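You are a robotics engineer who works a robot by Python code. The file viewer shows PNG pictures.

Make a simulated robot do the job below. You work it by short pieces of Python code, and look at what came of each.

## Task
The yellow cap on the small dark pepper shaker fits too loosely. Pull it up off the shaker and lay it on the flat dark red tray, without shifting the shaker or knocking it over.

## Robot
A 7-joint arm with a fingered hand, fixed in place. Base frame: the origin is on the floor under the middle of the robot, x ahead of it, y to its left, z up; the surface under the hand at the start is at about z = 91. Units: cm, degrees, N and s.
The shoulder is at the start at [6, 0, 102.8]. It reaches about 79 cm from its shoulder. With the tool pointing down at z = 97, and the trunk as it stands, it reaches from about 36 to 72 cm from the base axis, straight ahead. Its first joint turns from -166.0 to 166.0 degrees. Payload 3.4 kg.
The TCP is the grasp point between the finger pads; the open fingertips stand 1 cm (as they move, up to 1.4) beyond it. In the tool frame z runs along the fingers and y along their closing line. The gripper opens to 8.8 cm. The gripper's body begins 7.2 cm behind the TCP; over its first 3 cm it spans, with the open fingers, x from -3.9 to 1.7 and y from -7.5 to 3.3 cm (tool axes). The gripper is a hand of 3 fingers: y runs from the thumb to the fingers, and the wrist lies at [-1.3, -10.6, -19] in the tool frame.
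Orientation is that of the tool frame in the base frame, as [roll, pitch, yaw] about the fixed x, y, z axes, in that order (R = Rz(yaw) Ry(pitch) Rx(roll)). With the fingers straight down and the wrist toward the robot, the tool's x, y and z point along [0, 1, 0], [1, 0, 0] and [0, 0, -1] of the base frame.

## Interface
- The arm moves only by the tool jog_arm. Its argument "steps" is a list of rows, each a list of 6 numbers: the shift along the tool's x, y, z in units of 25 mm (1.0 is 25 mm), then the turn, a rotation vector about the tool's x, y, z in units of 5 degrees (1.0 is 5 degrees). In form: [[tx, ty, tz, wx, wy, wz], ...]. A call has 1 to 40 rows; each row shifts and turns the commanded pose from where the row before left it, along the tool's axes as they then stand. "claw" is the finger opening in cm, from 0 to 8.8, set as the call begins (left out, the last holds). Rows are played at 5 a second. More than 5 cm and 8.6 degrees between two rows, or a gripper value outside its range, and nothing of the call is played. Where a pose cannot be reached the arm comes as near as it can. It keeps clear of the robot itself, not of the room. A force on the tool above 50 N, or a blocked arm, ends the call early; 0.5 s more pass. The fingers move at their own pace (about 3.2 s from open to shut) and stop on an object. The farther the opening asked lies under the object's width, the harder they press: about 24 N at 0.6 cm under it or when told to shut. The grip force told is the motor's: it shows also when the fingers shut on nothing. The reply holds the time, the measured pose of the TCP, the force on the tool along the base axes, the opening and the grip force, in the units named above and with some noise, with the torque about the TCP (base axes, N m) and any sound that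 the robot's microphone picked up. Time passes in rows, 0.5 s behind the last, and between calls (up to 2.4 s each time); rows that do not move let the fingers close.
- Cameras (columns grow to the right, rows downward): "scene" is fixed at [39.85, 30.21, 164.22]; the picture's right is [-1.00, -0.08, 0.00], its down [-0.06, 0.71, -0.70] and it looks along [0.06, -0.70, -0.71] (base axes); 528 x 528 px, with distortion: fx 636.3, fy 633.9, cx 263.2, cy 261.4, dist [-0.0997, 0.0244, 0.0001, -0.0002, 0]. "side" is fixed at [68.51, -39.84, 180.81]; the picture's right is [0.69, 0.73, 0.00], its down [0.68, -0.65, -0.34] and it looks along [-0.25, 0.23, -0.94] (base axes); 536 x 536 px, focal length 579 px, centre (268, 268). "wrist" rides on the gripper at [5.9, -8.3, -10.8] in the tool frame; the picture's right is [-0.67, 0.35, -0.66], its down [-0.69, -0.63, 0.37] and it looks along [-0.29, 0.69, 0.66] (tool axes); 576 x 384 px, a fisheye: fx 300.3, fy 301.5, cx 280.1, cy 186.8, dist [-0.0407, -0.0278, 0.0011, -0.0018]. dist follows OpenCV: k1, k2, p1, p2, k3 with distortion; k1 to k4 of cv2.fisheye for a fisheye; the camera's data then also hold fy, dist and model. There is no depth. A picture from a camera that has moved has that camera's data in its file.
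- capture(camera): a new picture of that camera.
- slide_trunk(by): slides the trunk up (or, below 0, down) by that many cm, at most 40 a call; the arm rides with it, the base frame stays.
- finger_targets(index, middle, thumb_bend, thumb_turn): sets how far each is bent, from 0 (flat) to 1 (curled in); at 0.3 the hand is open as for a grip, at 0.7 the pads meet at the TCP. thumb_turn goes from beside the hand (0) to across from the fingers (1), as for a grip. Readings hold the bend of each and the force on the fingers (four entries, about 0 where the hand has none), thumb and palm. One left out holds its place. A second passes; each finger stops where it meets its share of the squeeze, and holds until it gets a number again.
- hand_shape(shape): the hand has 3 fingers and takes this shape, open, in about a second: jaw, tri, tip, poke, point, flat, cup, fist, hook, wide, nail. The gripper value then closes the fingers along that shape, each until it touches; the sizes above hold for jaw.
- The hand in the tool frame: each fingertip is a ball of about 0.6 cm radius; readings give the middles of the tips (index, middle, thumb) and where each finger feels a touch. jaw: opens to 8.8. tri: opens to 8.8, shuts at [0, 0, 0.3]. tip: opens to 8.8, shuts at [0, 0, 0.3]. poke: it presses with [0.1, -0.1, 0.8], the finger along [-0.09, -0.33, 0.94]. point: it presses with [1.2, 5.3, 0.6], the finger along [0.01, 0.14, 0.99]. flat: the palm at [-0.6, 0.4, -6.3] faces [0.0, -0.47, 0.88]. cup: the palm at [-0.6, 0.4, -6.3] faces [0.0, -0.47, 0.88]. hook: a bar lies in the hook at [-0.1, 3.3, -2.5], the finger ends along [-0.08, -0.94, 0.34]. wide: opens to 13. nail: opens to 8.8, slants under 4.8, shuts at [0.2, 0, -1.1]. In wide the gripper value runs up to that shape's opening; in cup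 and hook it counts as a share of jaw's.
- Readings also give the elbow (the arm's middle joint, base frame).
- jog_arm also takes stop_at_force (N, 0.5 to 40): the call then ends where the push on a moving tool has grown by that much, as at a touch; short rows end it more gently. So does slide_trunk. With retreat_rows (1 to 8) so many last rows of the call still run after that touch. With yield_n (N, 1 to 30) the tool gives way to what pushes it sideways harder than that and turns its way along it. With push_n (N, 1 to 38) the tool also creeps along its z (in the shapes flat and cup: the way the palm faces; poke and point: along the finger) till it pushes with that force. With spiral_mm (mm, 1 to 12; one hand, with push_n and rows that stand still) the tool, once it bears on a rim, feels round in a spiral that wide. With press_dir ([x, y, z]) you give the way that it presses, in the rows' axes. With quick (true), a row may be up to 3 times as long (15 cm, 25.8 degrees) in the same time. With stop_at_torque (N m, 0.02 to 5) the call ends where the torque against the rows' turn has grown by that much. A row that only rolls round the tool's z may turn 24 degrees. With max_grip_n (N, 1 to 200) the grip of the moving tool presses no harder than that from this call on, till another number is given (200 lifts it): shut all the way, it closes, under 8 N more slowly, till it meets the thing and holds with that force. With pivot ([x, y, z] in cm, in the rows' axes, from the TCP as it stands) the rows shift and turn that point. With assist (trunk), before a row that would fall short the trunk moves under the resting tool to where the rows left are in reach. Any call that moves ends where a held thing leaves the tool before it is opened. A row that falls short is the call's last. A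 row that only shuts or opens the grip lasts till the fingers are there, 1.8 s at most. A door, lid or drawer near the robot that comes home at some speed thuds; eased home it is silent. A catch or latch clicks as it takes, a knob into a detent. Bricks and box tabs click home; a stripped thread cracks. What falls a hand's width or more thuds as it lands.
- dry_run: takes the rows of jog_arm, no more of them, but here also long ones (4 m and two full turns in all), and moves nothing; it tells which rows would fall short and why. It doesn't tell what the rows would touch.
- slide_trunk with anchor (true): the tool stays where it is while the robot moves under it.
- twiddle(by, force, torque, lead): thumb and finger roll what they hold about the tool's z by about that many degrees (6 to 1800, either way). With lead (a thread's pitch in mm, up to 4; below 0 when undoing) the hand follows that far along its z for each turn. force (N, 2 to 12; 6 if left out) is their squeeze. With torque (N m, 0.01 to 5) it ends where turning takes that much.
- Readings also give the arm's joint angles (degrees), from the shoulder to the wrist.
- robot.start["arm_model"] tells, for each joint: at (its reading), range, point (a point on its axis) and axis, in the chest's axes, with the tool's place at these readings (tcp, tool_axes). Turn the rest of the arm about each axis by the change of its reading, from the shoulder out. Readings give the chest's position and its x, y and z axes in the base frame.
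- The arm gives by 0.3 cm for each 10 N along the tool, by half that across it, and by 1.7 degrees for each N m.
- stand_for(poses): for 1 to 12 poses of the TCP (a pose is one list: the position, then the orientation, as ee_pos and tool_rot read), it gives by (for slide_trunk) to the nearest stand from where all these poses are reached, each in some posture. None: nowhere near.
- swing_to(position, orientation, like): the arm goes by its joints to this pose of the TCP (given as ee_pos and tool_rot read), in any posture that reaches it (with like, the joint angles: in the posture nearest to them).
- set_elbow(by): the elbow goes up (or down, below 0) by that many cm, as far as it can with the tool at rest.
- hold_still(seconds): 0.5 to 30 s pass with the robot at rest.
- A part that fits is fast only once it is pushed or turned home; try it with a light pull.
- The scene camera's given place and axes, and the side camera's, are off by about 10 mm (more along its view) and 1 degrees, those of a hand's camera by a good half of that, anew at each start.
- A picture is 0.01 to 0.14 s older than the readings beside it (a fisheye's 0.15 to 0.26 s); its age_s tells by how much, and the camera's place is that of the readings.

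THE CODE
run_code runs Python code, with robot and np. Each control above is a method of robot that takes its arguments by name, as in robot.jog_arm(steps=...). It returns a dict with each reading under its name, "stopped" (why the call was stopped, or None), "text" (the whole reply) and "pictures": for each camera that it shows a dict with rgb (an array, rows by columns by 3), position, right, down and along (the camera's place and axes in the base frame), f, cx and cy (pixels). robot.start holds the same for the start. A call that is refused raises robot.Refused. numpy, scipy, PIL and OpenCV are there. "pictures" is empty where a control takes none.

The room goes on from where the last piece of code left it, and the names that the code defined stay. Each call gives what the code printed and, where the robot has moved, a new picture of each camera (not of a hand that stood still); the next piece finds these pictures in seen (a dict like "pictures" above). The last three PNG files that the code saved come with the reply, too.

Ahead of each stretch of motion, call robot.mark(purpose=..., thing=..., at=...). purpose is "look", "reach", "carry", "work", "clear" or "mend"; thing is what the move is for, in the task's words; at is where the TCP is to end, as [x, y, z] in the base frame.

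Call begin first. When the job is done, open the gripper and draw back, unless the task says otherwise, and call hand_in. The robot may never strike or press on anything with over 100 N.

Request:
begin()

```text
The code runs in /workdir/runs/start0.
time_s: 0.0
ee_pos: [35.28, -20.06, 121.73]
tool_rot: [-180.0, -0.1, 90.0]
contact_force: [0.5, -0.3, 0.3]
torque: [0.02, -0.02, 0.03]
opening: 8.74
gripper_force: 0.0
shape: jaw
bend: [0.3, 0.3, 0.3, 0.97]
finger forces: [0.0, 0.0, 0.0, 0.0, 0.0, 0.0]
fingertips: [[0.58, 4.89, 0.2], [-0.88, 4.96, 0.32], [-0.01, -5.01, 0.09]]
joint angles: [41.0, -8.8, -6.3, 82.9, 25.8, 80.0, -46.1]
elbow: [5.22, -0.05, 129.05]
trunk travel left (down, up): [-50.1, 8.9]
chest position: [-0.03, 0.1, 102.78]
chest axes: [[1.0, -0.0002, 0.0007], [0.0002, 1.0, -0.0003], [-0.0007, 0.0003, 1.0]]
at 0 s; pictures: scene, wrist, side
```

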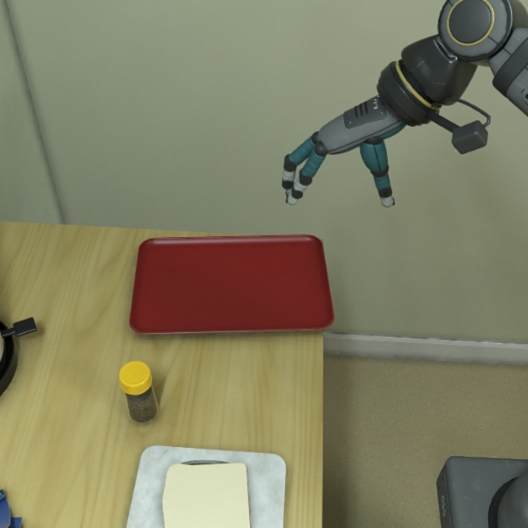

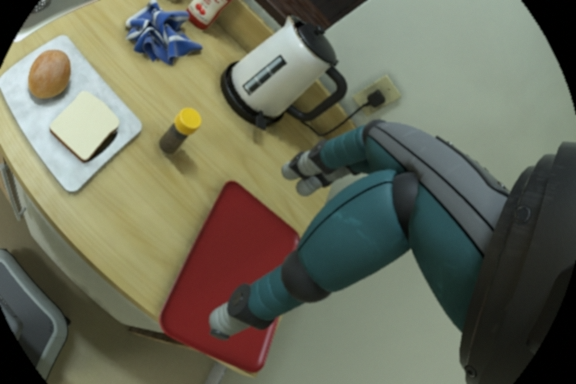

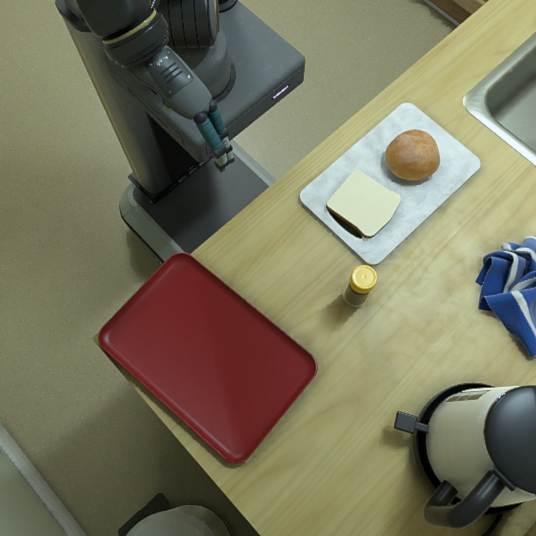

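```python
import cv2, json
from PIL import Image
S=robot.start
for k,v in S.items():
    if k not in('pictures','text'): print(k,v)
P=S['pictures']
for k,v in P.items():
    print(k,{a:b for a,b in v.items() if a!='rgb'})
def crop(p,x0,y0,x1,y1,s,name):
    im=Image.fromarray(np.asarray(p['rgb']).astype(np.uint8)).crop((x0,y0,x1,y1)).resize(((x1-x0)*s,(y1-y0)*s),Image.BICUBIC)
    im.save(name)
crop(P['scene'],100,345,180,435,10,'a.png')
crop(P['side'],325,250,395,320,12,'b.png')
crop(P['wrist'],145,95,215,165,12,'c.png')
```

```text
stopped None
time_s 0.0
ee_pos [35.28, -20.06, 121.73]
tool_rot [-180.0, -0.1, 90.0]
contact_force [0.5, -0.3, 0.3]
torque [0.02, -0.02, 0.03]
opening 8.74
gripper_force 0.0
shape jaw
bend [0.3, 0.3, 0.3, 0.97]
finger forces [0.0, 0.0, 0.0, 0.0, 0.0, 0.0]
fingertips [[0.58, 4.89, 0.2], [-0.88, 4.96, 0.32], [-0.01, -5.01, 0.09]]
joint angles [41.0, -8.8, -6.3, 82.9, 25.8, 80.0, -46.1]
elbow [5.22, -0.05, 129.05]
trunk travel left (down, up) [-50.1, 8.9]
chest position [-0.03, 0.1, 102.78]
chest axes [[1.0, -0.0002, 0.0007], [0.0002, 1.0, -0.0003], [-0.0007, 0.0003, 1.0]]
arm_model {'at': [40.98, -8.8, -6.34, 82.92, 25.77, 80.03, -46.08], 'range': [[-164.0, 164.0], [-84.0, 118.0], [-147.0, 147.0], [2.0, 147.0], [-164.0, 164.0], [-115.0, 115.0], [-172.0, 172.0]], 'point': [[6.06, -0.02, -15.32], [6.07, -0.03, 0.03], [5.17, 0.75, 7.75], [5.37, 0.08, 26.28], [11.16, -6.32, 32.28], [24.88, -21.31, 38.03], [29.09, -21.31, 32.44]], 'axis': [[-0.0007, 0.0003, -1.0], [0.6558, 0.755, -0.0002], [-0.1148, 0.1, 0.9883], [0.7342, 0.6788, 0.0166], [0.6499, -0.7096, 0.2721], [0.5757, 0.6934, 0.4333], [0.6012, 0.0001, -0.7991]], 'slides': [False, False, False, False, False, False, False], 'tcp': [35.46, -20.04, 19.04], 'tool_axes': [[0.0002, 1.0, 0.0003], [1.0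, -0.0002, -0.0007], [-0.0007, 0.0003, -1.0]]}
scene {'position': array([ 39.85,  30.21, 164.22]), 'right': array([-0.9969, -0.0786,  0.    ]), 'down': array([-0.056 ,  0.7103, -0.7016]), 'along': array([ 0.0552, -0.6995, -0.7125]), 'f': 636.3, 'cx': 263.2, 'cy': 261.4, 'fy': 633.9, 'dist': array([-0.0997,  0.0244,  0.0001, -0.0002,  0.    ]), 'model': 'radial', 'age_s': 0.035}
wrist {'position': array([ 26.94, -14.1 , 132.55]), 'right': array([ 0.3471, -0.6711,  0.6551]), 'down': array([-0.6296, -0.6844, -0.3676]), 'along': array([ 0.695 , -0.2848, -0.6601]), 'f': 300.3, 'cx': 280.1, 'cy': 186.8, 'fy': 301.5, 'dist': array([-0.0407, -0.0278,  0.0011, -0.0018]), 'model': 'fisheye', 'age_s': 0.192}
side {'position': array([ 68.51, -39.84, 180.81]), 'right': array([0.6861, 0.7275, 0.    ]), 'down': array([ 0.6847, -0.6458, -0.3379]), 'along': array([-0.2458,  0.2318, -0.9412]), 'f': 579.0, 'cx': 268.0, 'cy': 268.0, 'age_s': 0.064}
at 0 s; pictures: a.png, b.png, c.png
```

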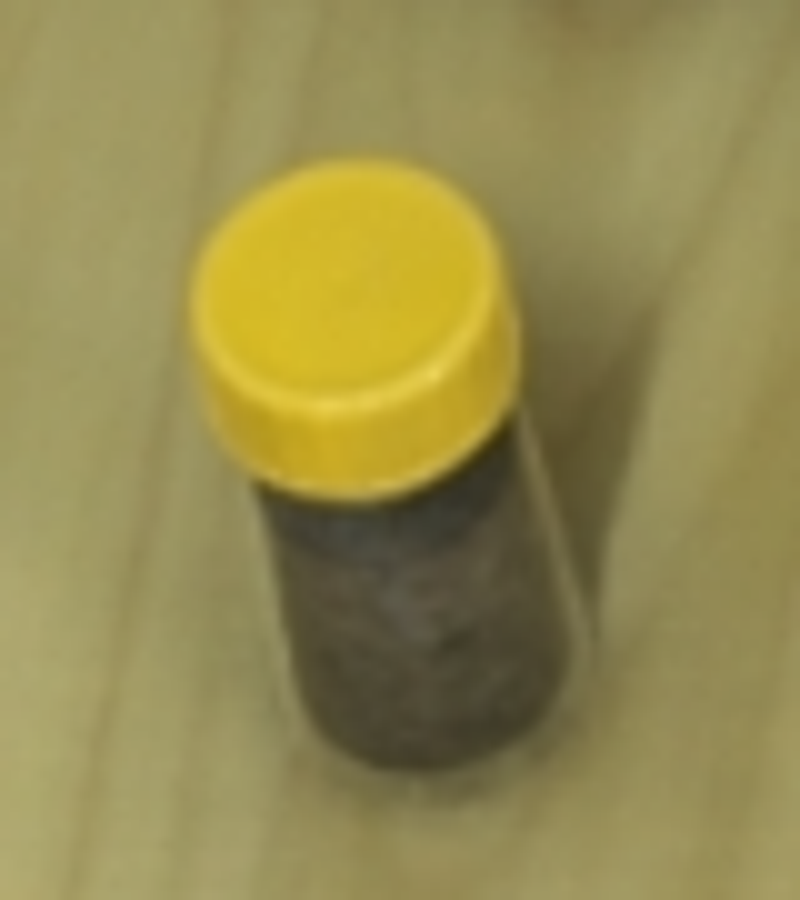

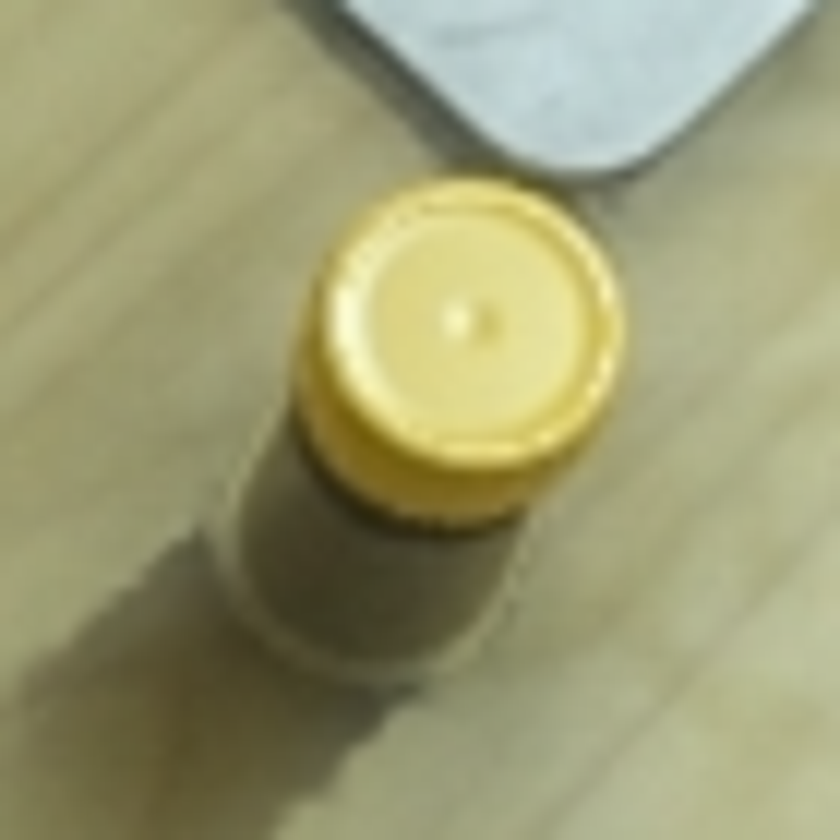

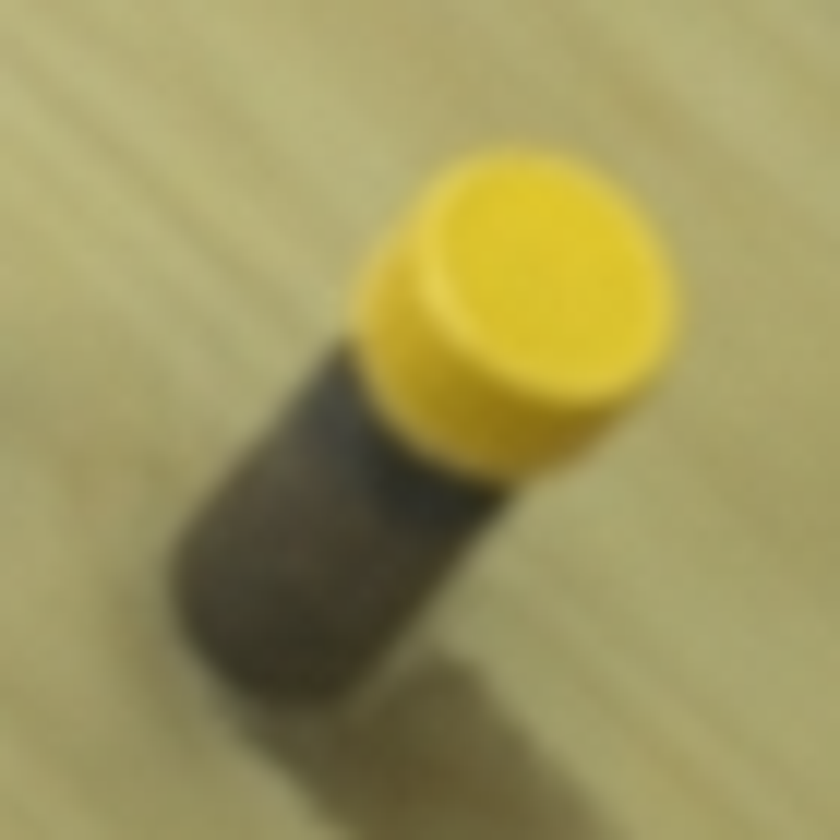

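```python
from scipy.spatial.transform import Rotation as Rot
from scipy.optimize import least_squares
def Rcam(p): return np.array([p['right'],p['down'],p['along']],float)
def proj(p,X):
    X=np.atleast_2d(np.array(X,float)); c=(X-p['position'])@Rcam(p).T
    x=c[:,0]/c[:,2]; y=c[:,1]/c[:,2]
    m=p.get('model')
    if m=='radial':
        k1,k2,p1,p2,k3=p['dist']; r2=x*x+y*y; d=1+k1*r2+k2*r2**2+k3*r2**3
        x,y=x*d+2*p1*x*y+p2*(r2+2*x*x), y*d+p1*(r2+2*y*y)+2*p2*x*y
    elif m=='fisheye':
        k=p['dist']; rr=np.hypot(c[:,0],c[:,1]); th=np.arctan2(rr,c[:,2]); td=th*(1+k[0]*th**2+k[1]*th**4+k[2]*th**6+k[3]*th**8)
        x,y=c[:,0]/rr*td,c[:,1]/rr*td
    return np.c_[p['f']*x+p['cx'],p.get('fy',p['f'])*y+p['cy']]
def ray(p,uv):
    R=Rcam(p)
    x0=[(uv[0]-p['cx'])/p['f'],(uv[1]-p['cy'])/p['f']]
    r=least_squares(lambda a: proj(p,p['position']+np.array([a[0],a[1],1])@R)[0]-uv,x0)
    d=np.array([*r.x,1])@R
    return d/np.linalg.norm(d)
def tri(obs):
    A=np.zeros((3,3));b=np.zeros(3)
    for p,uv in obs:
        d=ray(p,np.array(uv,float)); M=np.eye(3)-np.outer(d,d); A+=M;b+=M@p['position']
    X=np.linalg.solve(A,b)
    return X,[np.round(proj(p,X)[0]-uv,1) for p,uv in obs]
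def onz(p,uv,z):
    d=ray(p,np.array(uv,float)); return p['position']+d*(z-p['position'][2])/d[2]
np.set_printoptions(precision=2,suppress=True)
top={'scene':(100+34.8-.5,345+28.4-.5),'side':(325+475/12-.5,250+322/12-.5),'wrist':(145+548/12-.5,95+277/12-.5)}
print(tri([(P[k],top[k]) for k in top]))
for a,b in [('scene','side'),('scene','wrist'),('side','wrist')]: print(a,b,tri([(P[k],top[k]) for k in (a,b)]))
def Rtool(r): return Rot.from_euler('xyz',r['tool_rot'],degrees=True).as_matrix()
def tips(r): return np.array(r['fingertips'])@Rtool(r).T+r['ee_pos']
T=tips(S); print(T)
for k in P: print(k,proj(P[k],T))
for uv in [(143,238),(322,235),(335,329),(128,334)]: print('scene',onz(P['scene'],uv,92.5))
for uv in [(180,250),(322,365),(237,468),(95,338)]: print('side',onz(P['side'],uv,92.5))
from PIL import ImageDraw
def crop2(p,x0,y0,x1,y1,s,name,pts=None,lines=None):
    im=Image.fromarray(np.asarray(p['rgb']).astype(np.uint8)).crop((x0,y0,x1,y1)).resize(((x1-x0)*s,(y1-y0)*s),Image.BICUBIC)
    d=ImageDraw.Draw(im)
    if pts is not None:
        for u,v in pts:
            u=(u+.5-x0)*s;v=(v+.5-y0)*s; d.ellipse((u-3,v-3,u+3,v+3),fill=(255,0,0))
    if lines is not None:
        for L in lines:
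            d.line([((u+.5-x0)*s,(v+.5-y0)*s) for u,v in L],fill=(255,0,255),width=1)
    im.save(name)
crop2(P['scene'],270,130,410,220,7,'a.png',proj(P['scene'],T))
crop2(P['side'],185,110,255,180,12,'b.png',proj(P['side'],T))
crop2(P['wrist'],180,130,380,360,4,'c.png',proj(P['wrist'],T))
```

```text
(array([ 58.01, -10.88, 101.02]), [array([3.3, 7.5]), array([-1., -1.]), array([ 7.2, -1. ])])
scene side (array([ 58.34, -11.25, 102.  ]), [array([-0.,  0.]), array([-0., -0.])])
scene wrist (array([ 57.72, -10.8 , 101.32]), [array([5.1, 6.8]), array([ 6.7, -1.6])])
side wrist (array([ 58.06, -10.26,  99.66]), [array([ 0.8, -0.5]), array([0.3, 0.8])])
[[ 40.17 -19.48 121.53]
 [ 40.24 -20.94 121.41]
 [ 30.27 -20.07 121.64]]
scene [[298.17 209.32]
 [298.01 201.08]
 [394.75 209.93]]
wrist [[296.49 176.81]
 [310.86 193.32]
 [232.31 331.81]]
side [[228.26 160.55]
 [219.38 169.05]
 [169.49 110.46]]
scene [ 65.57 -44.05  92.5 ]
scene [ 36.2  -47.08  92.5 ]
scene [ 34.06 -27.38  92.5 ]
scene [ 63.51 -24.11  92.5 ]
side [ 33.27 -26.43  92.5 ]
side [ 62.57 -22.89  92.5 ]
side [ 64.67 -42.36  92.5 ]
side [ 35.41 -45.56  92.5 ]
at 0 s; pictures: a.png, b.png, c.png
```

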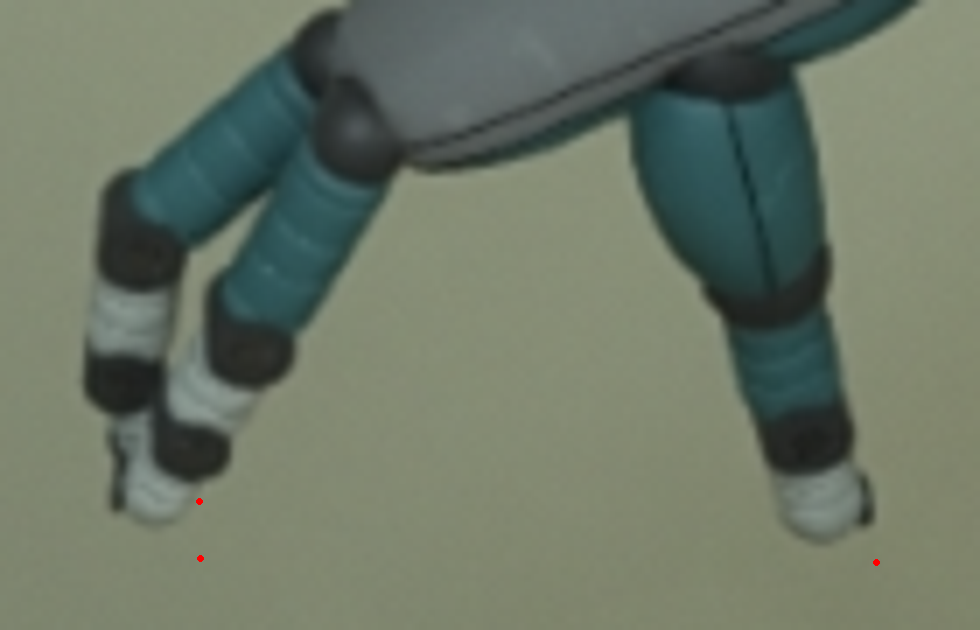

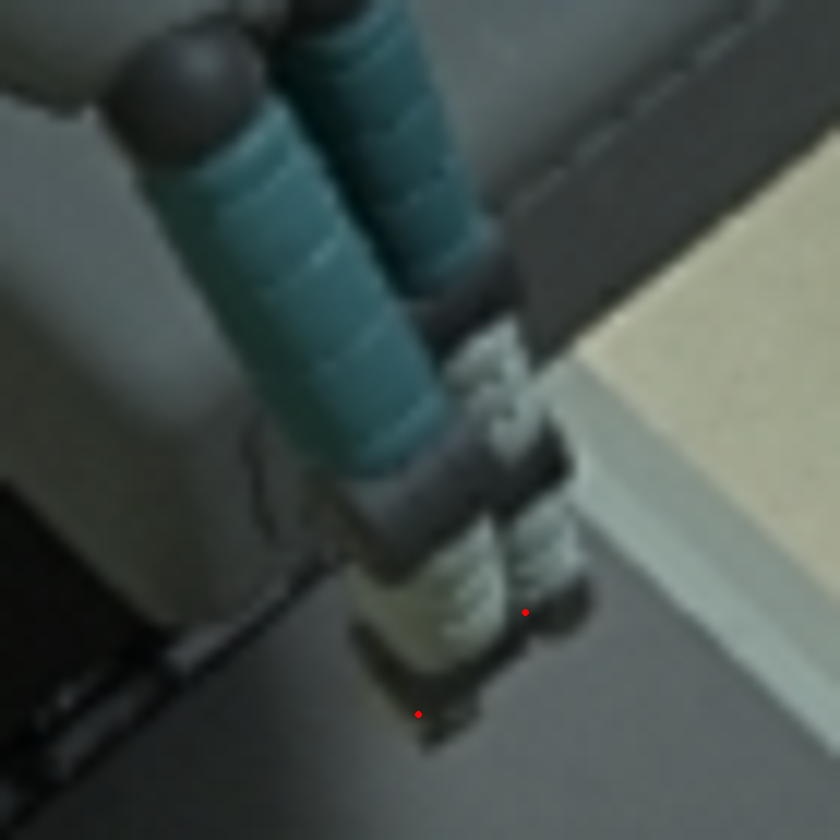

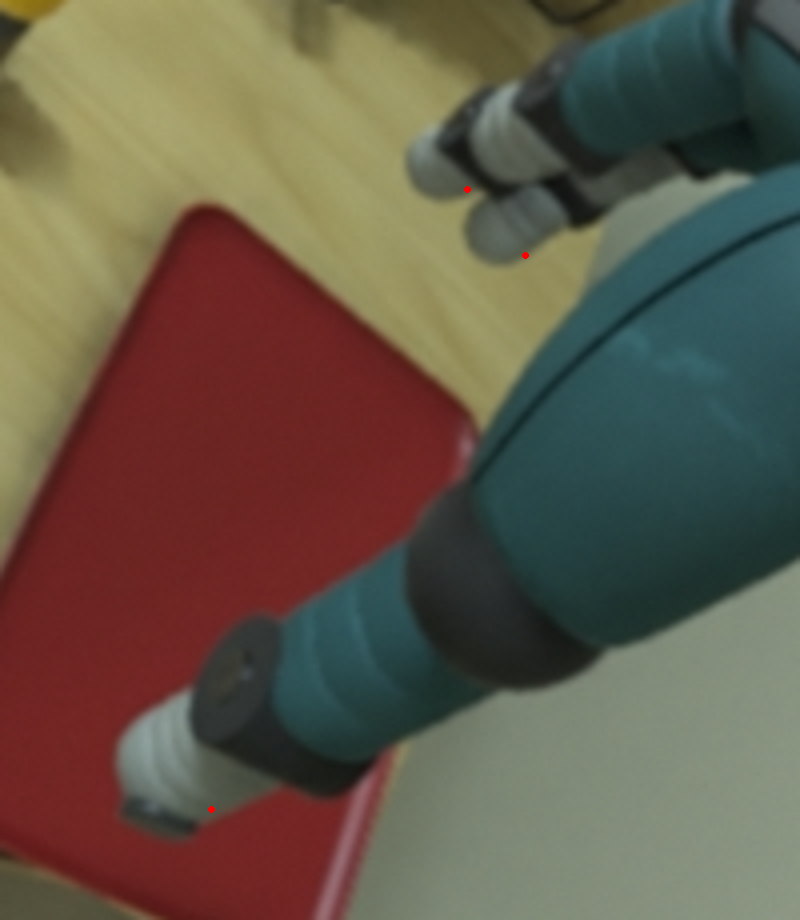

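```python
def avgcap(name,n=6):
    ps=[robot.capture(camera=name) for _ in range(n)]
    q=[p['pictures'][name] for p in ps]
    o=dict(q[0]); o['rgb']=np.mean([x['rgb'] for x in q],0)
    for k in('position','right','down','along'): o[k]=np.mean([x[k] for x in q],0)
    return o,ps
P0={}
for k in P: P0[k],ps=avgcap(k,4)
print(ps[-1]['text'])
print({a:b for a,b in P0['wrist'].items() if a!='rgb'})
crop2(P0['scene'],0,300,300,528,4,'a.png')
crop2(P0['side'],280,90,536,460,3,'b.png')
crop2(P0['wrist'],0,0,300,220,4,'c.png')
```

```text
taken
{'position': array([ 26.94, -14.1 , 132.55]), 'right': array([ 0.35, -0.67,  0.66]), 'down': array([-0.63, -0.68, -0.37]), 'along': array([ 0.69, -0.28, -0.66]), 'f': 300.3, 'cx': 280.1, 'cy': 186.8, 'fy': 301.5, 'dist': array([-0.04, -0.03,  0.  , -0.  ]), 'model': 'fisheye', 'age_s': 0.192}
at 0 s; pictures: a.png, b.png, c.png
```

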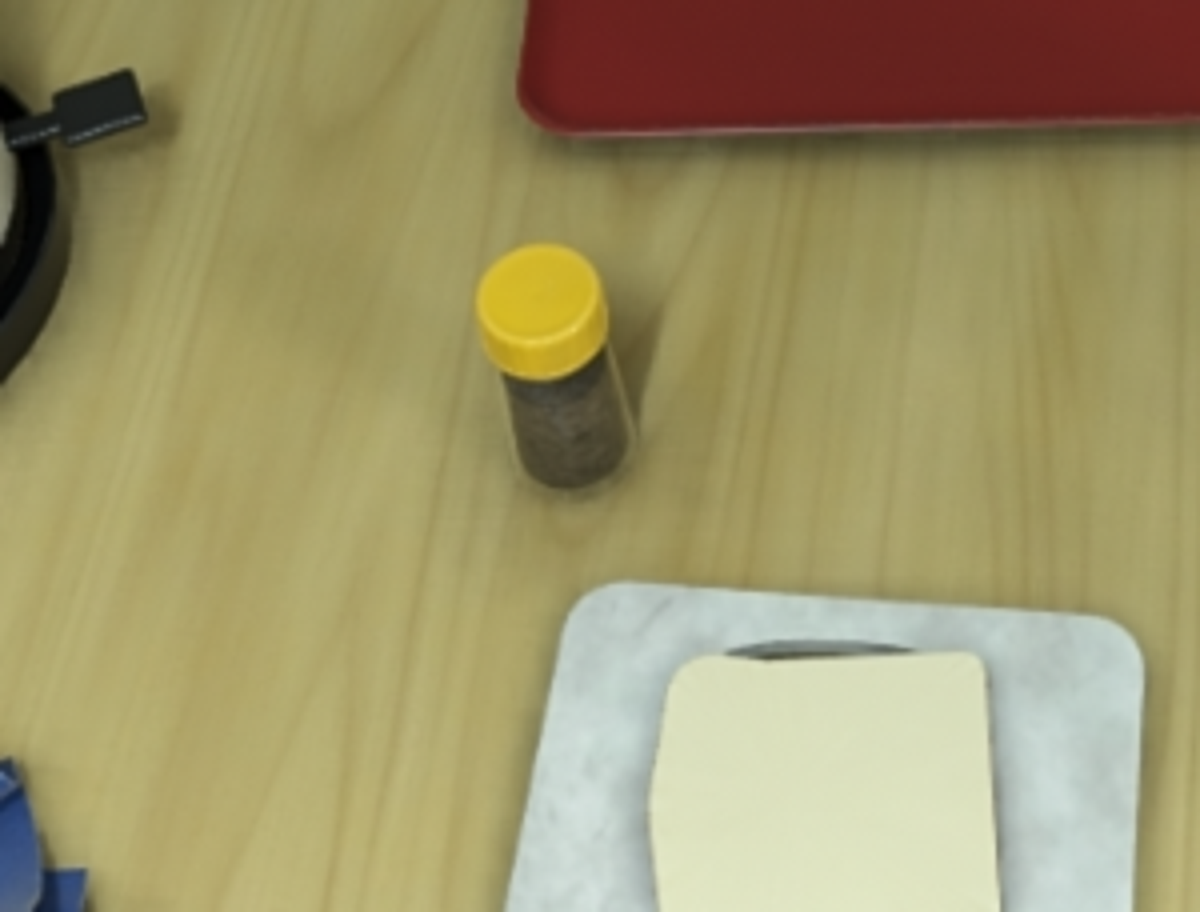

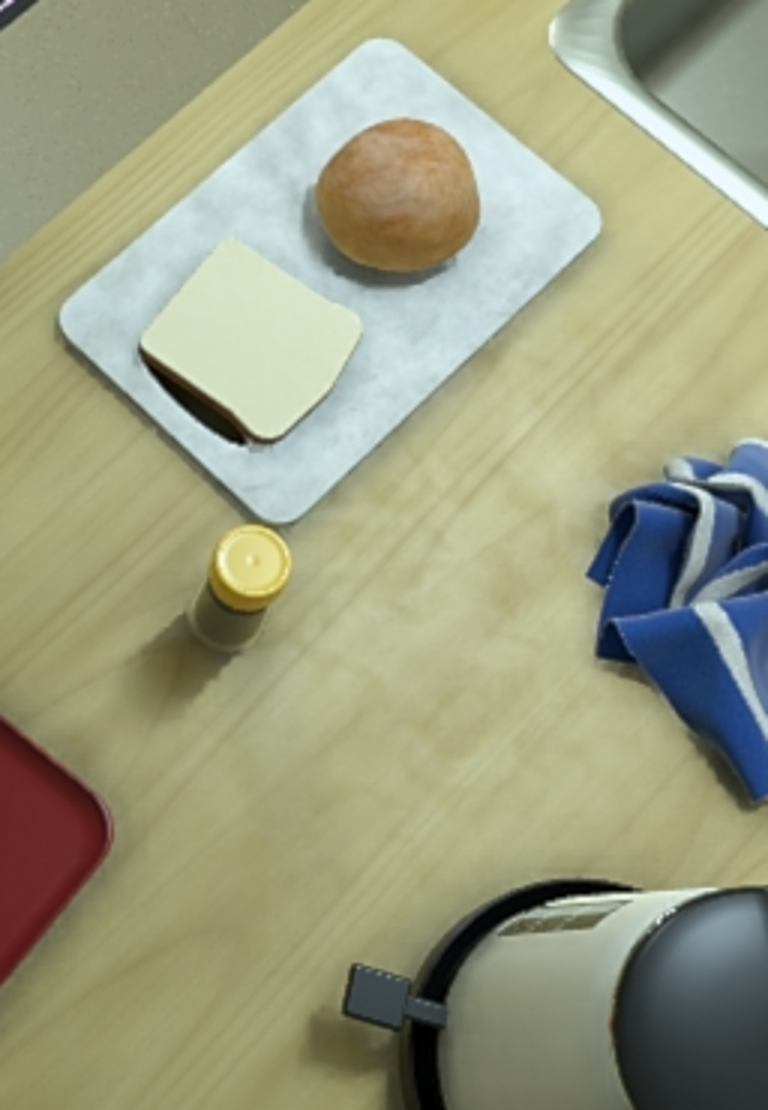

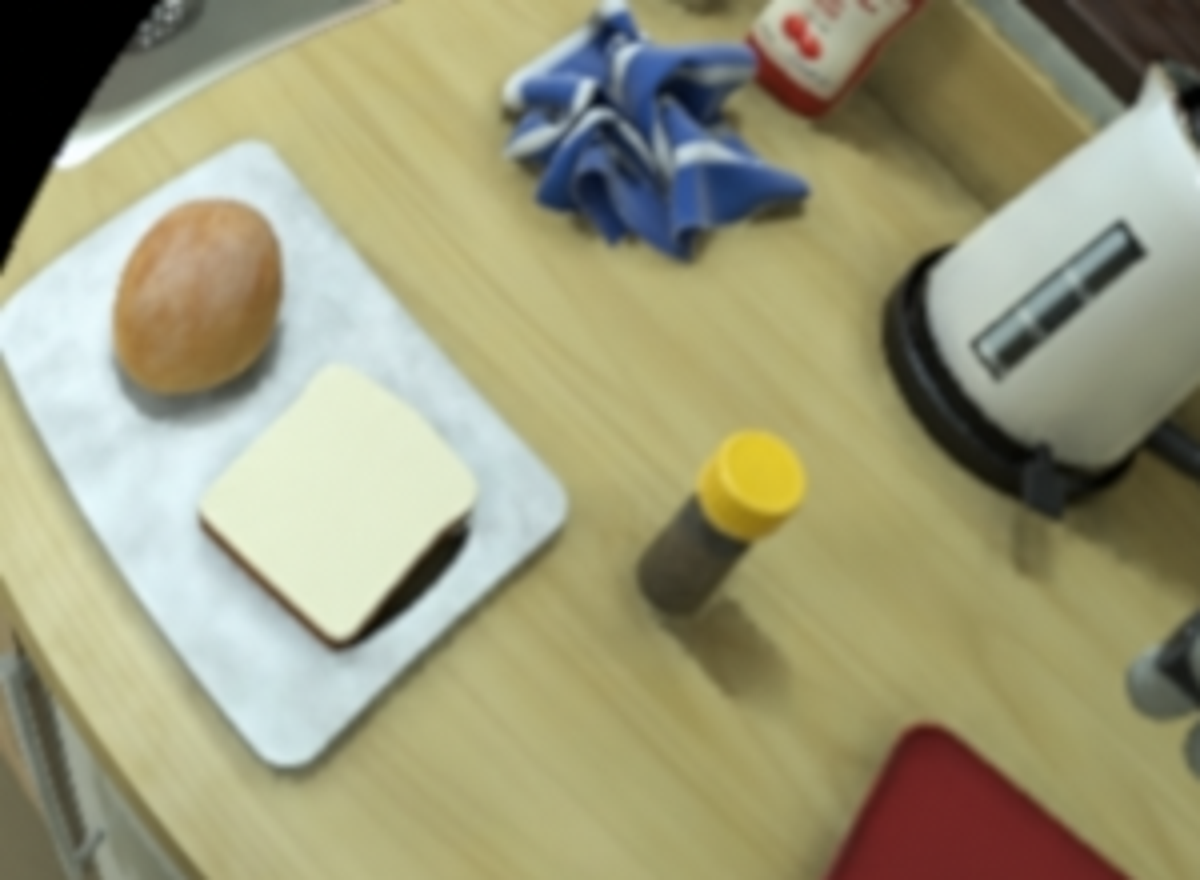

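```python
def contour(score,thr,seed,s=4):
    up=cv2.resize(score.astype(np.float32),None,fx=s,fy=s,interpolation=cv2.INTER_CUBIC)
    m=(up>thr).astype(np.uint8)
    n,lab=cv2.connectedComponents(m)
    l=lab[int(seed[1]*s),int(seed[0]*s)]
    assert l>0
    cs,_=cv2.findContours((lab==l).astype(np.uint8),cv2.RETR_EXTERNAL,cv2.CHAIN_APPROX_NONE)
    c=max(cs,key=len)[:,0,:].astype(float)
    return (c+.5)/s-.5
def chans(p):
    a=np.asarray(p['rgb'],float); return a[...,0],a[...,1],a[...,2]
C={}
for k,seeds in {'scene':[(230,285),(150,480),(135,375)],'side':[(200,350),(460,165),(364,277)],'wrist':[(230,230),(120,130),(190,118)]}.items():
    r,g,b=chans(P0[k])
    print(k,[P0[k]['rgb'][v,u] for u,v in seeds],P0[k]['rgb'][seeds[2][1],seeds[2][0]+25])
    t=r-g; C[k,'tray']=contour(t,30,seeds[0])
    t=b-r; bg=t[seeds[2][1],seeds[2][0]+25]; C[k,'board']=contour(t,(t[seeds[1][1],seeds[1][0]]+bg)/2,seeds[1])
for k,n in zip(P0,'abc'):
    h,w=P0[k]['rgb'].shape[:2]
    crop2(P0[k],0,0,w,h,2,n+'.png',lines=[C[k,'tray'],C[k,'board']])
```

```text
scene [array([106.5,  35.5,  31.5]), array([200.25, 214.5 , 209.5 ]), array([208.75, 182.25,  39.75])] [126.75 118.5   72.  ]
side [array([108.25,  40.75,  39.75]), array([208.5 , 227.5 , 229.75]), array([218.  , 210.25, 132.75])] [178.25 179.   138.  ]
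wrist [array([110.  ,  37.  ,  34.75]), array([183.  , 199.5 , 200.25]), array([221.25, 196.5 ,  47.5 ])] [175.   168.5  111.25]
at 0 s; pictures: a.png, b.png, c.png
```

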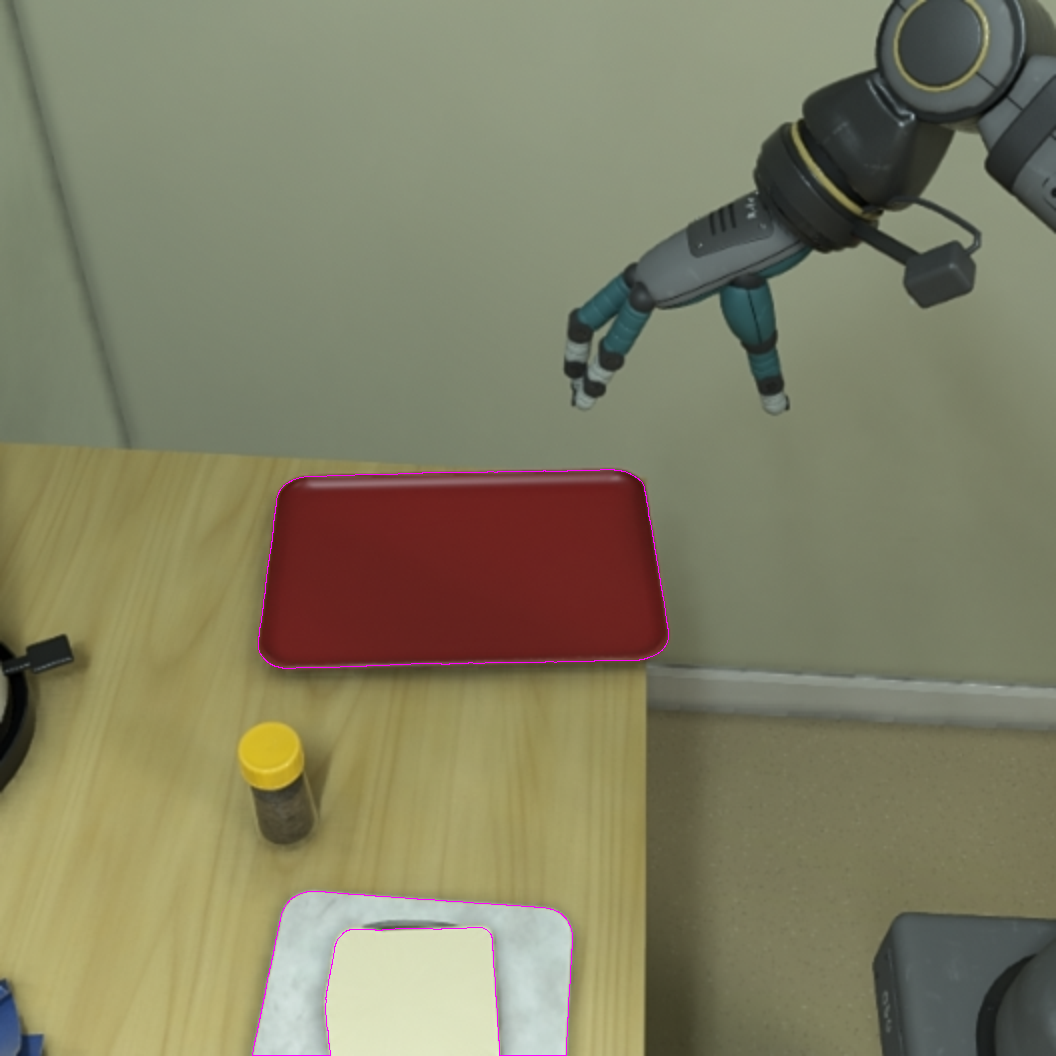

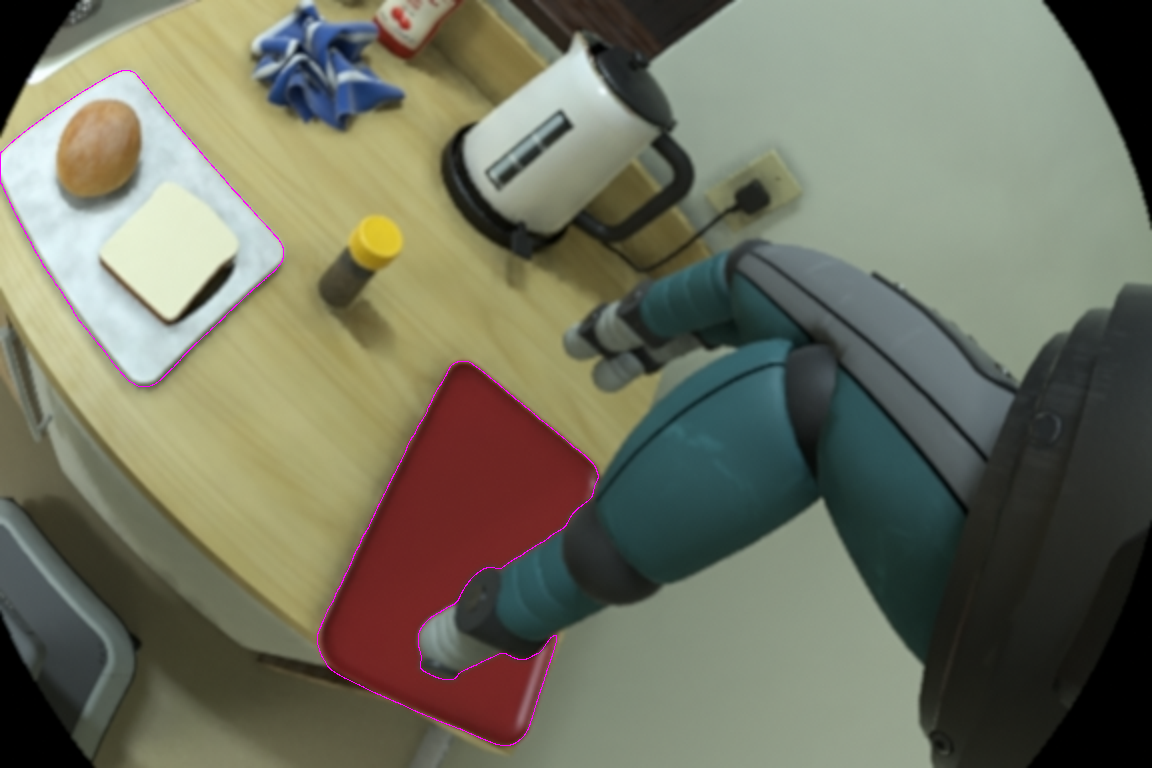

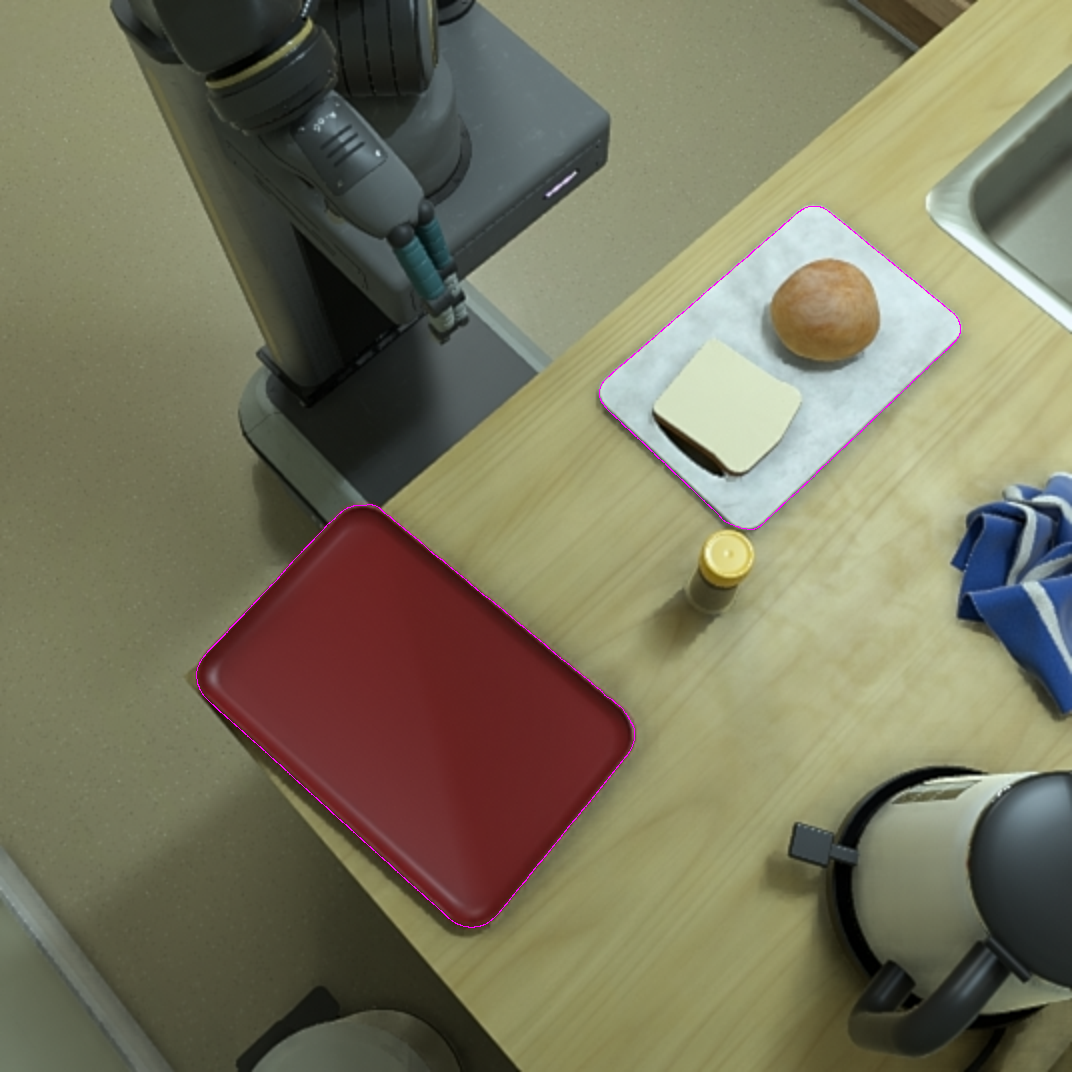

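```python
def camrays(p,uv):
    uv=np.atleast_2d(np.array(uv,float))
    x=(uv[:,0]-p['cx'])/p['f']; y=(uv[:,1]-p['cy'])/p.get('fy',p['f'])
    m=p.get('model')
    if m=='fisheye':
        k=p['dist']; td=np.hypot(x,y); th=td.copy()
        for _ in range(30): th=td/(1+k[0]*th**2+k[1]*th**4+k[2]*th**6+k[3]*th**8)
        return np.c_[x/td*np.sin(th),y/td*np.sin(th),np.cos(th)]
    if m=='radial':
        K=np.array([[p['f'],0,p['cx']],[0,p['fy'],p['cy']],[0,0,1]])
        q=cv2.undistortPoints(uv[:,None,:],K,np.array(p['dist']))[:,0]; x,y=q.T
    d=np.c_[x,y,np.ones(len(x))]; return d/np.linalg.norm(d,axis=1)[:,None]
def corr(p,e):
    q=dict(p); R=Rcam(p)
    q['position']=np.array(p['position'])+e[:3]@R
    R2=Rot.from_rotvec(np.radians(e[3:6])).as_matrix().T@R
    q['right'],q['down'],q['along']=R2
    return q
def rr_sd(xy,m):
    cx,cy,a,hx,hy,r=m; c,s=np.cos(a),np.sin(a); d=xy-[cx,cy]
    q=np.abs(np.c_[d@[c,s],d@[-s,c]])-[hx-r,hy-r]
    return np.linalg.norm(np.maximum(q,0),axis=1)+np.minimum(q.max(1),0)-r
def hit(q,dc,z):
    d=dc@Rcam(q); return q['position']+d*((z-q['position'][2])/d[:,2])[:,None]
def cyl_res(q,dc,cap,fil=0.15):
    # min signed distance along each ray to a cylinder with small fillets
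    x,y,zt,r,h=cap; c=np.array([x,y,zt-h/2]); d=dc@Rcam(q)
    t0=d@(c-q['position']); t=t0[:,None]+np.linspace(-3,3,241)[None]
    X=q['position']+d[:,None,:]*t[...,None]-c
    a=np.hypot(X[...,0],X[...,1])-(r-fil); b=np.abs(X[...,2])-(h/2-fil)
    sd=np.hypot(np.maximum(a,0),np.maximum(b,0))+np.minimum(np.maximum(a,b),0)-fil
    return sd.min(1)
def capcont(p,seed,thr=None):
    r,g,b=chans(p); t=r-b
    return contour(t,thr,seed)
C['scene','cap']=capcont(P0['scene'],(135,375),112)
C['wrist','cap']=capcont(P0['wrist'],(190,118),108)
C['side','cap']=capcont(P0['side'],(358,290),72)
for k,n,box in [('scene','a',(100,345,180,435)),('side','b',(325,250,395,320)),('wrist','c',(145,95,215,165))]:
    crop2(P0[k],*box,10,n+'.png',lines=[C[k,'cap']])
def sub(c,n): return c[np.linspace(0,len(c)-1,n).astype(int)]
edges=[]
for k in P0:
    t=C[k,'tray']; b=C[k,'board']
    if k=='wrist':
        t=t[~((t[:,0]>205)&(t[:,1]>232)&(t[:,1]<343))]; b=b[b[:,0]>4]
    if k=='scene':
        b=b[(b[:,1]<523)&~((b[:,0]>158)&(b[:,0]<255)&(b[:,1]>458))]
    edges+= [(k,P0[k],'tray',camrays(P0[k],sub(t,60))),(k,P0[k],'board',camrays(P0[k],sub(b,60))),(k,P0[k],'cap',camrays(P0[k],sub(C[k,'cap'],40)))]
T0=tips(S)
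pts=[('scene',P0['scene'],T0[0],(291.9,199.9),1),('scene',P0['scene'],T0[2],(386.6,201.3),1),
 ('wrist',P0['wrist'],T0[0],(289.5,170.8),1.5),('wrist',P0['wrist'],T0[1],(304.5,187),1.5),('wrist',P0['wrist'],T0[2],(222,320.8),3),
 ('side',P0['side'],T0[1],(220.5,166),3)]
ci={'scene':0,'side':6,'wrist':12}
sig=np.array([.6,.6,1,.6,.6,.6]*2+[.35,.35,.5,.35,.35,.35])
def resid(v,detail=False):
    out=[v[:18]/sig]
    for k,p,w,dc in edges:
        q=corr(p,v[ci[k]:ci[k]+6])
        if w=='tray': r=rr_sd(hit(q,dc,v[24])[:,:2],v[18:24]);s=.35
        elif w=='board': r=rr_sd(hit(q,dc,v[31])[:,:2],v[25:31]);s=.45
        else: r=cyl_res(q,dc,v[32:37]);s=.12
        if detail: print(k,w,round(r.mean(),3),round(r.std(),3))
        out.append(r/s)
    for k,p,X,uv,s in pts:
        r=proj(corr(p,v[ci[k]:ci[k]+6]),X)[0]-uv
        if detail: print(k,r)
        out.append(r/s)
    return np.concatenate(out)
v0=np.r_[np.zeros(18),49.5,-35,.11,15,10,2,92.5, 46,9,0,8.5,13,2,92, 58.2,-11,101,2,2]
sol=least_squares(resid,v0,loss='soft_l1'); v=sol.x
resid(v,True); sd=np.sqrt(np.diag(np.linalg.inv(sol.jac.T@sol.jac)))
for a,b in[(0,6),(6,12),(12,18),(18,25),(25,32),(32,37)]: print(v[a:b],sd[a:b])
```

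```text
scene tray -0.013 0.055
scene board -0.042 0.022
scene cap 0.005 0.02
wrist tray -0.013 0.054
wrist board 0.076 0.066
wrist cap -0.036 0.065
side tray 0.026 0.041
side board -0.032 0.047
side cap 0.018 0.03
scene [-0.17 -0.  ]
scene [ 0.02 -0.08]
wrist [ 0.12 -0.44]
wrist [-0.52  0.07]
wrist [0.55 1.48]
side [-1.21  0.42]
[-0.32  0.14 -1.04 -0.82  0.84 -0.35] [0.39 0.32 0.69 0.27 0.33 0.29]
[ 0.12 -0.18  1.19 -0.22 -0.14 -0.25] [0.42 0.43 0.76 0.33 0.29 0.34]
[ 0.28  0.35 -0.1  -0.15  0.42 -0.4 ] [0.11 0.11 0.2  0.29 0.3  0.29]
[ 48.73 -34.26   0.12  15.     9.95   2.48  91.81] [0.26 0.31 0.01 0.18 0.13 0.24 0.49]
[47.8   8.19  0.    9.09 14.17  2.   91.49] [0.28 0.34 0.01 0.11 0.18 0.32 0.49]
[ 57.91 -10.84 100.     1.86   1.78] [0.3  0.19 0.36 0.03 0.09]
at 0 s; pictures: a.png, b.png, c.png
```

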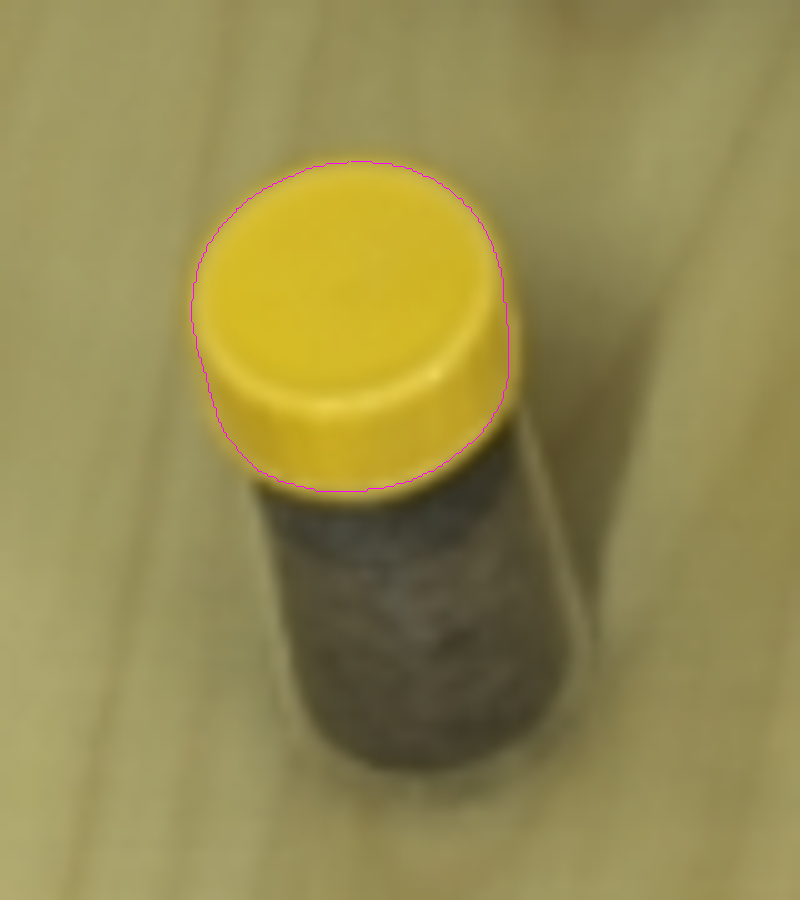

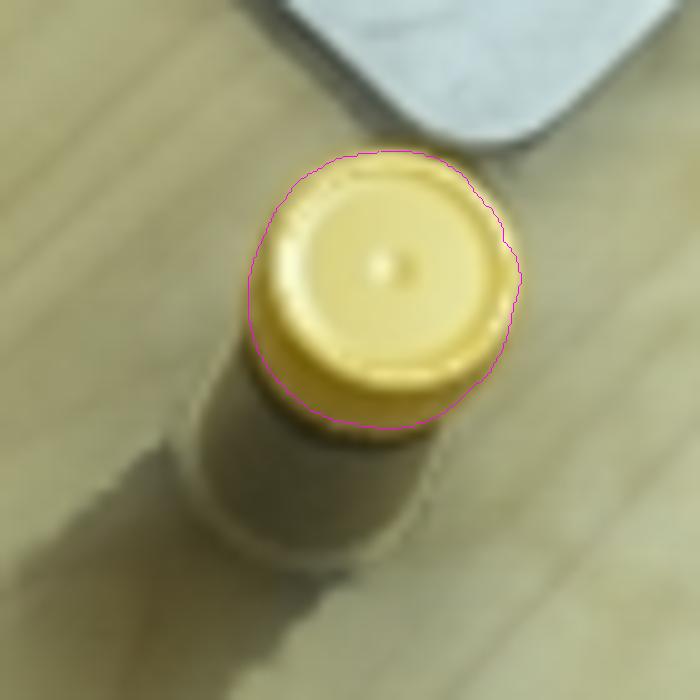

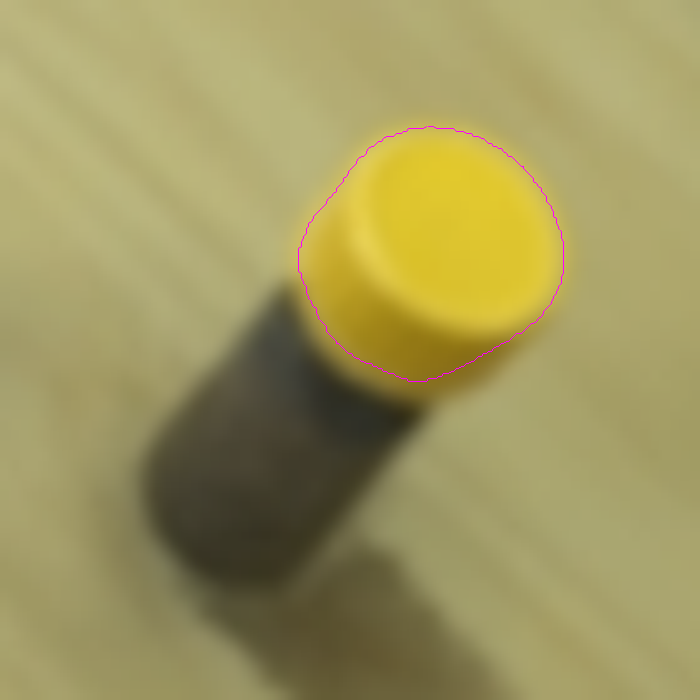

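```python
R0=np.array([[0,1,0],[1,0,0],[0,0,-1]],float).T
from math import comb
def bez(ctrl,n,ease=True):
    ctrl=np.array(ctrl,float); m=len(ctrl)-1
    u=np.linspace(0,1,400); B=sum(comb(m,i)*((1-u)**(m-i)*u**i)[:,None]*ctrl[i] for i in range(m+1))
    L=np.r_[0,np.cumsum(np.linalg.norm(np.diff(B,axis=0),axis=1))]
    t=np.linspace(0,1,n+1); s=(3*t*t-2*t**3 if ease else t)*L[-1]
    return np.c_[[np.interp(s,L,B[:,i]) for i in range(3)]].T
def rows(path):
    return [[*(R0.T@d/2.5).tolist(),0,0,0] for d in np.diff(path,axis=0)]
p0=np.array(S['ee_pos']); hov=np.array([57.9,-10.75,103.8])
st=rows(bez([p0,[57.0,-11.1,116],hov],14))
chk=robot.dry_run(steps=st+rows(np.array([hov,[57.9,-10.75,99.3],[57.9,-10.75,104],[50,-33,100],[50,-33,92.3]])))
print(chk['text'])
```

```text
every row is in reach
fingertips at the last pose, as now bent (base frame): [[55.0, -32.4, 92.2], [55.1, -33.8, 92.1], [45.1, -32.9, 92.3]]
at 0 s; pictures: scene, wrist, side
```

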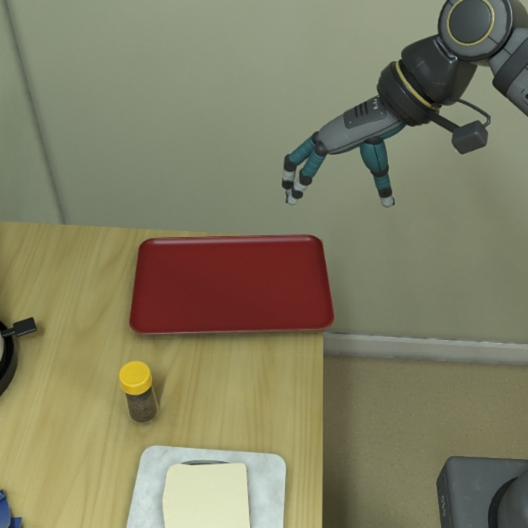

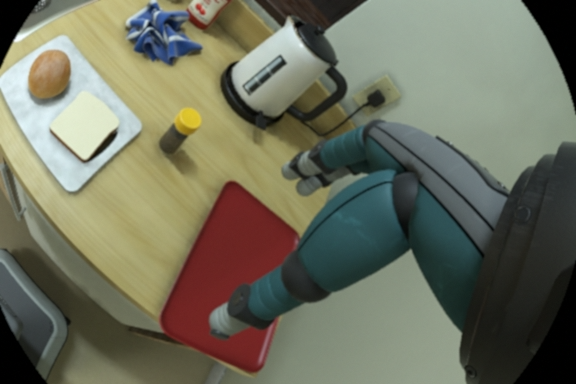

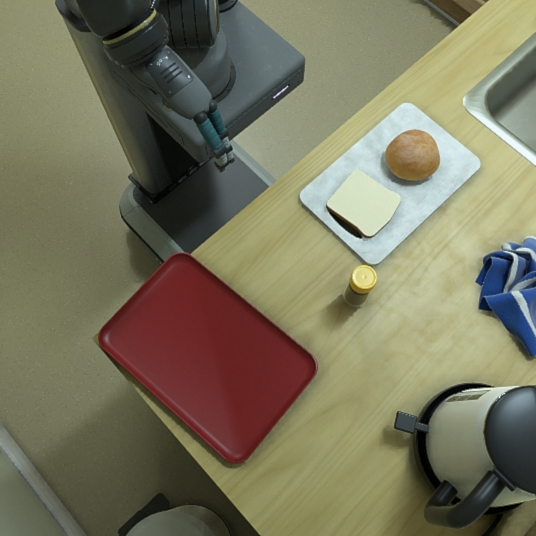

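```python
robot.mark(purpose="reach",thing="yellow cap",at=[57.9,-10.8,99.4])
r1=robot.jog_arm(steps=st,claw=6.2)
print(r1['text'])
```

```text
time_s: 3.4
ee_pos: [57.99, -10.55, 103.84]
tool_rot: [-180.0, -0.1, 90.0]
contact_force: [0.3, 0.6, -0.6]
torque: [0.01, -0.02, 0.0]
opening: 6.3
gripper_force: 0.1
shape: jaw
bend: [0.42, 0.42, 0.41, 0.99]
finger forces: [0.1, 0.0, 0.0, 0.0, 0.0, 0.0]
fingertips: [[0.5, 3.72, 0.33], [-0.87, 3.69, 0.29], [0.03, -3.72, 0.29]]
joint angles: [22.3, 19.8, 8.0, 82.5, 9.9, 42.4, -20.8]
elbow: [17.26, -4.1, 126.19]
joints allow a turn about the tool's z of: [100.0, -60.0]
trunk travel left (down, up): [-50.1, 8.9]
chest position: [0.02, 0.1, 102.78]
chest axes: [[1.0, 0.0, 0.0002], [0.0, 1.0, -0.0003], [-0.0002, 0.0003, 1.0]]
at 3 s; pictures: scene, wrist, side
```

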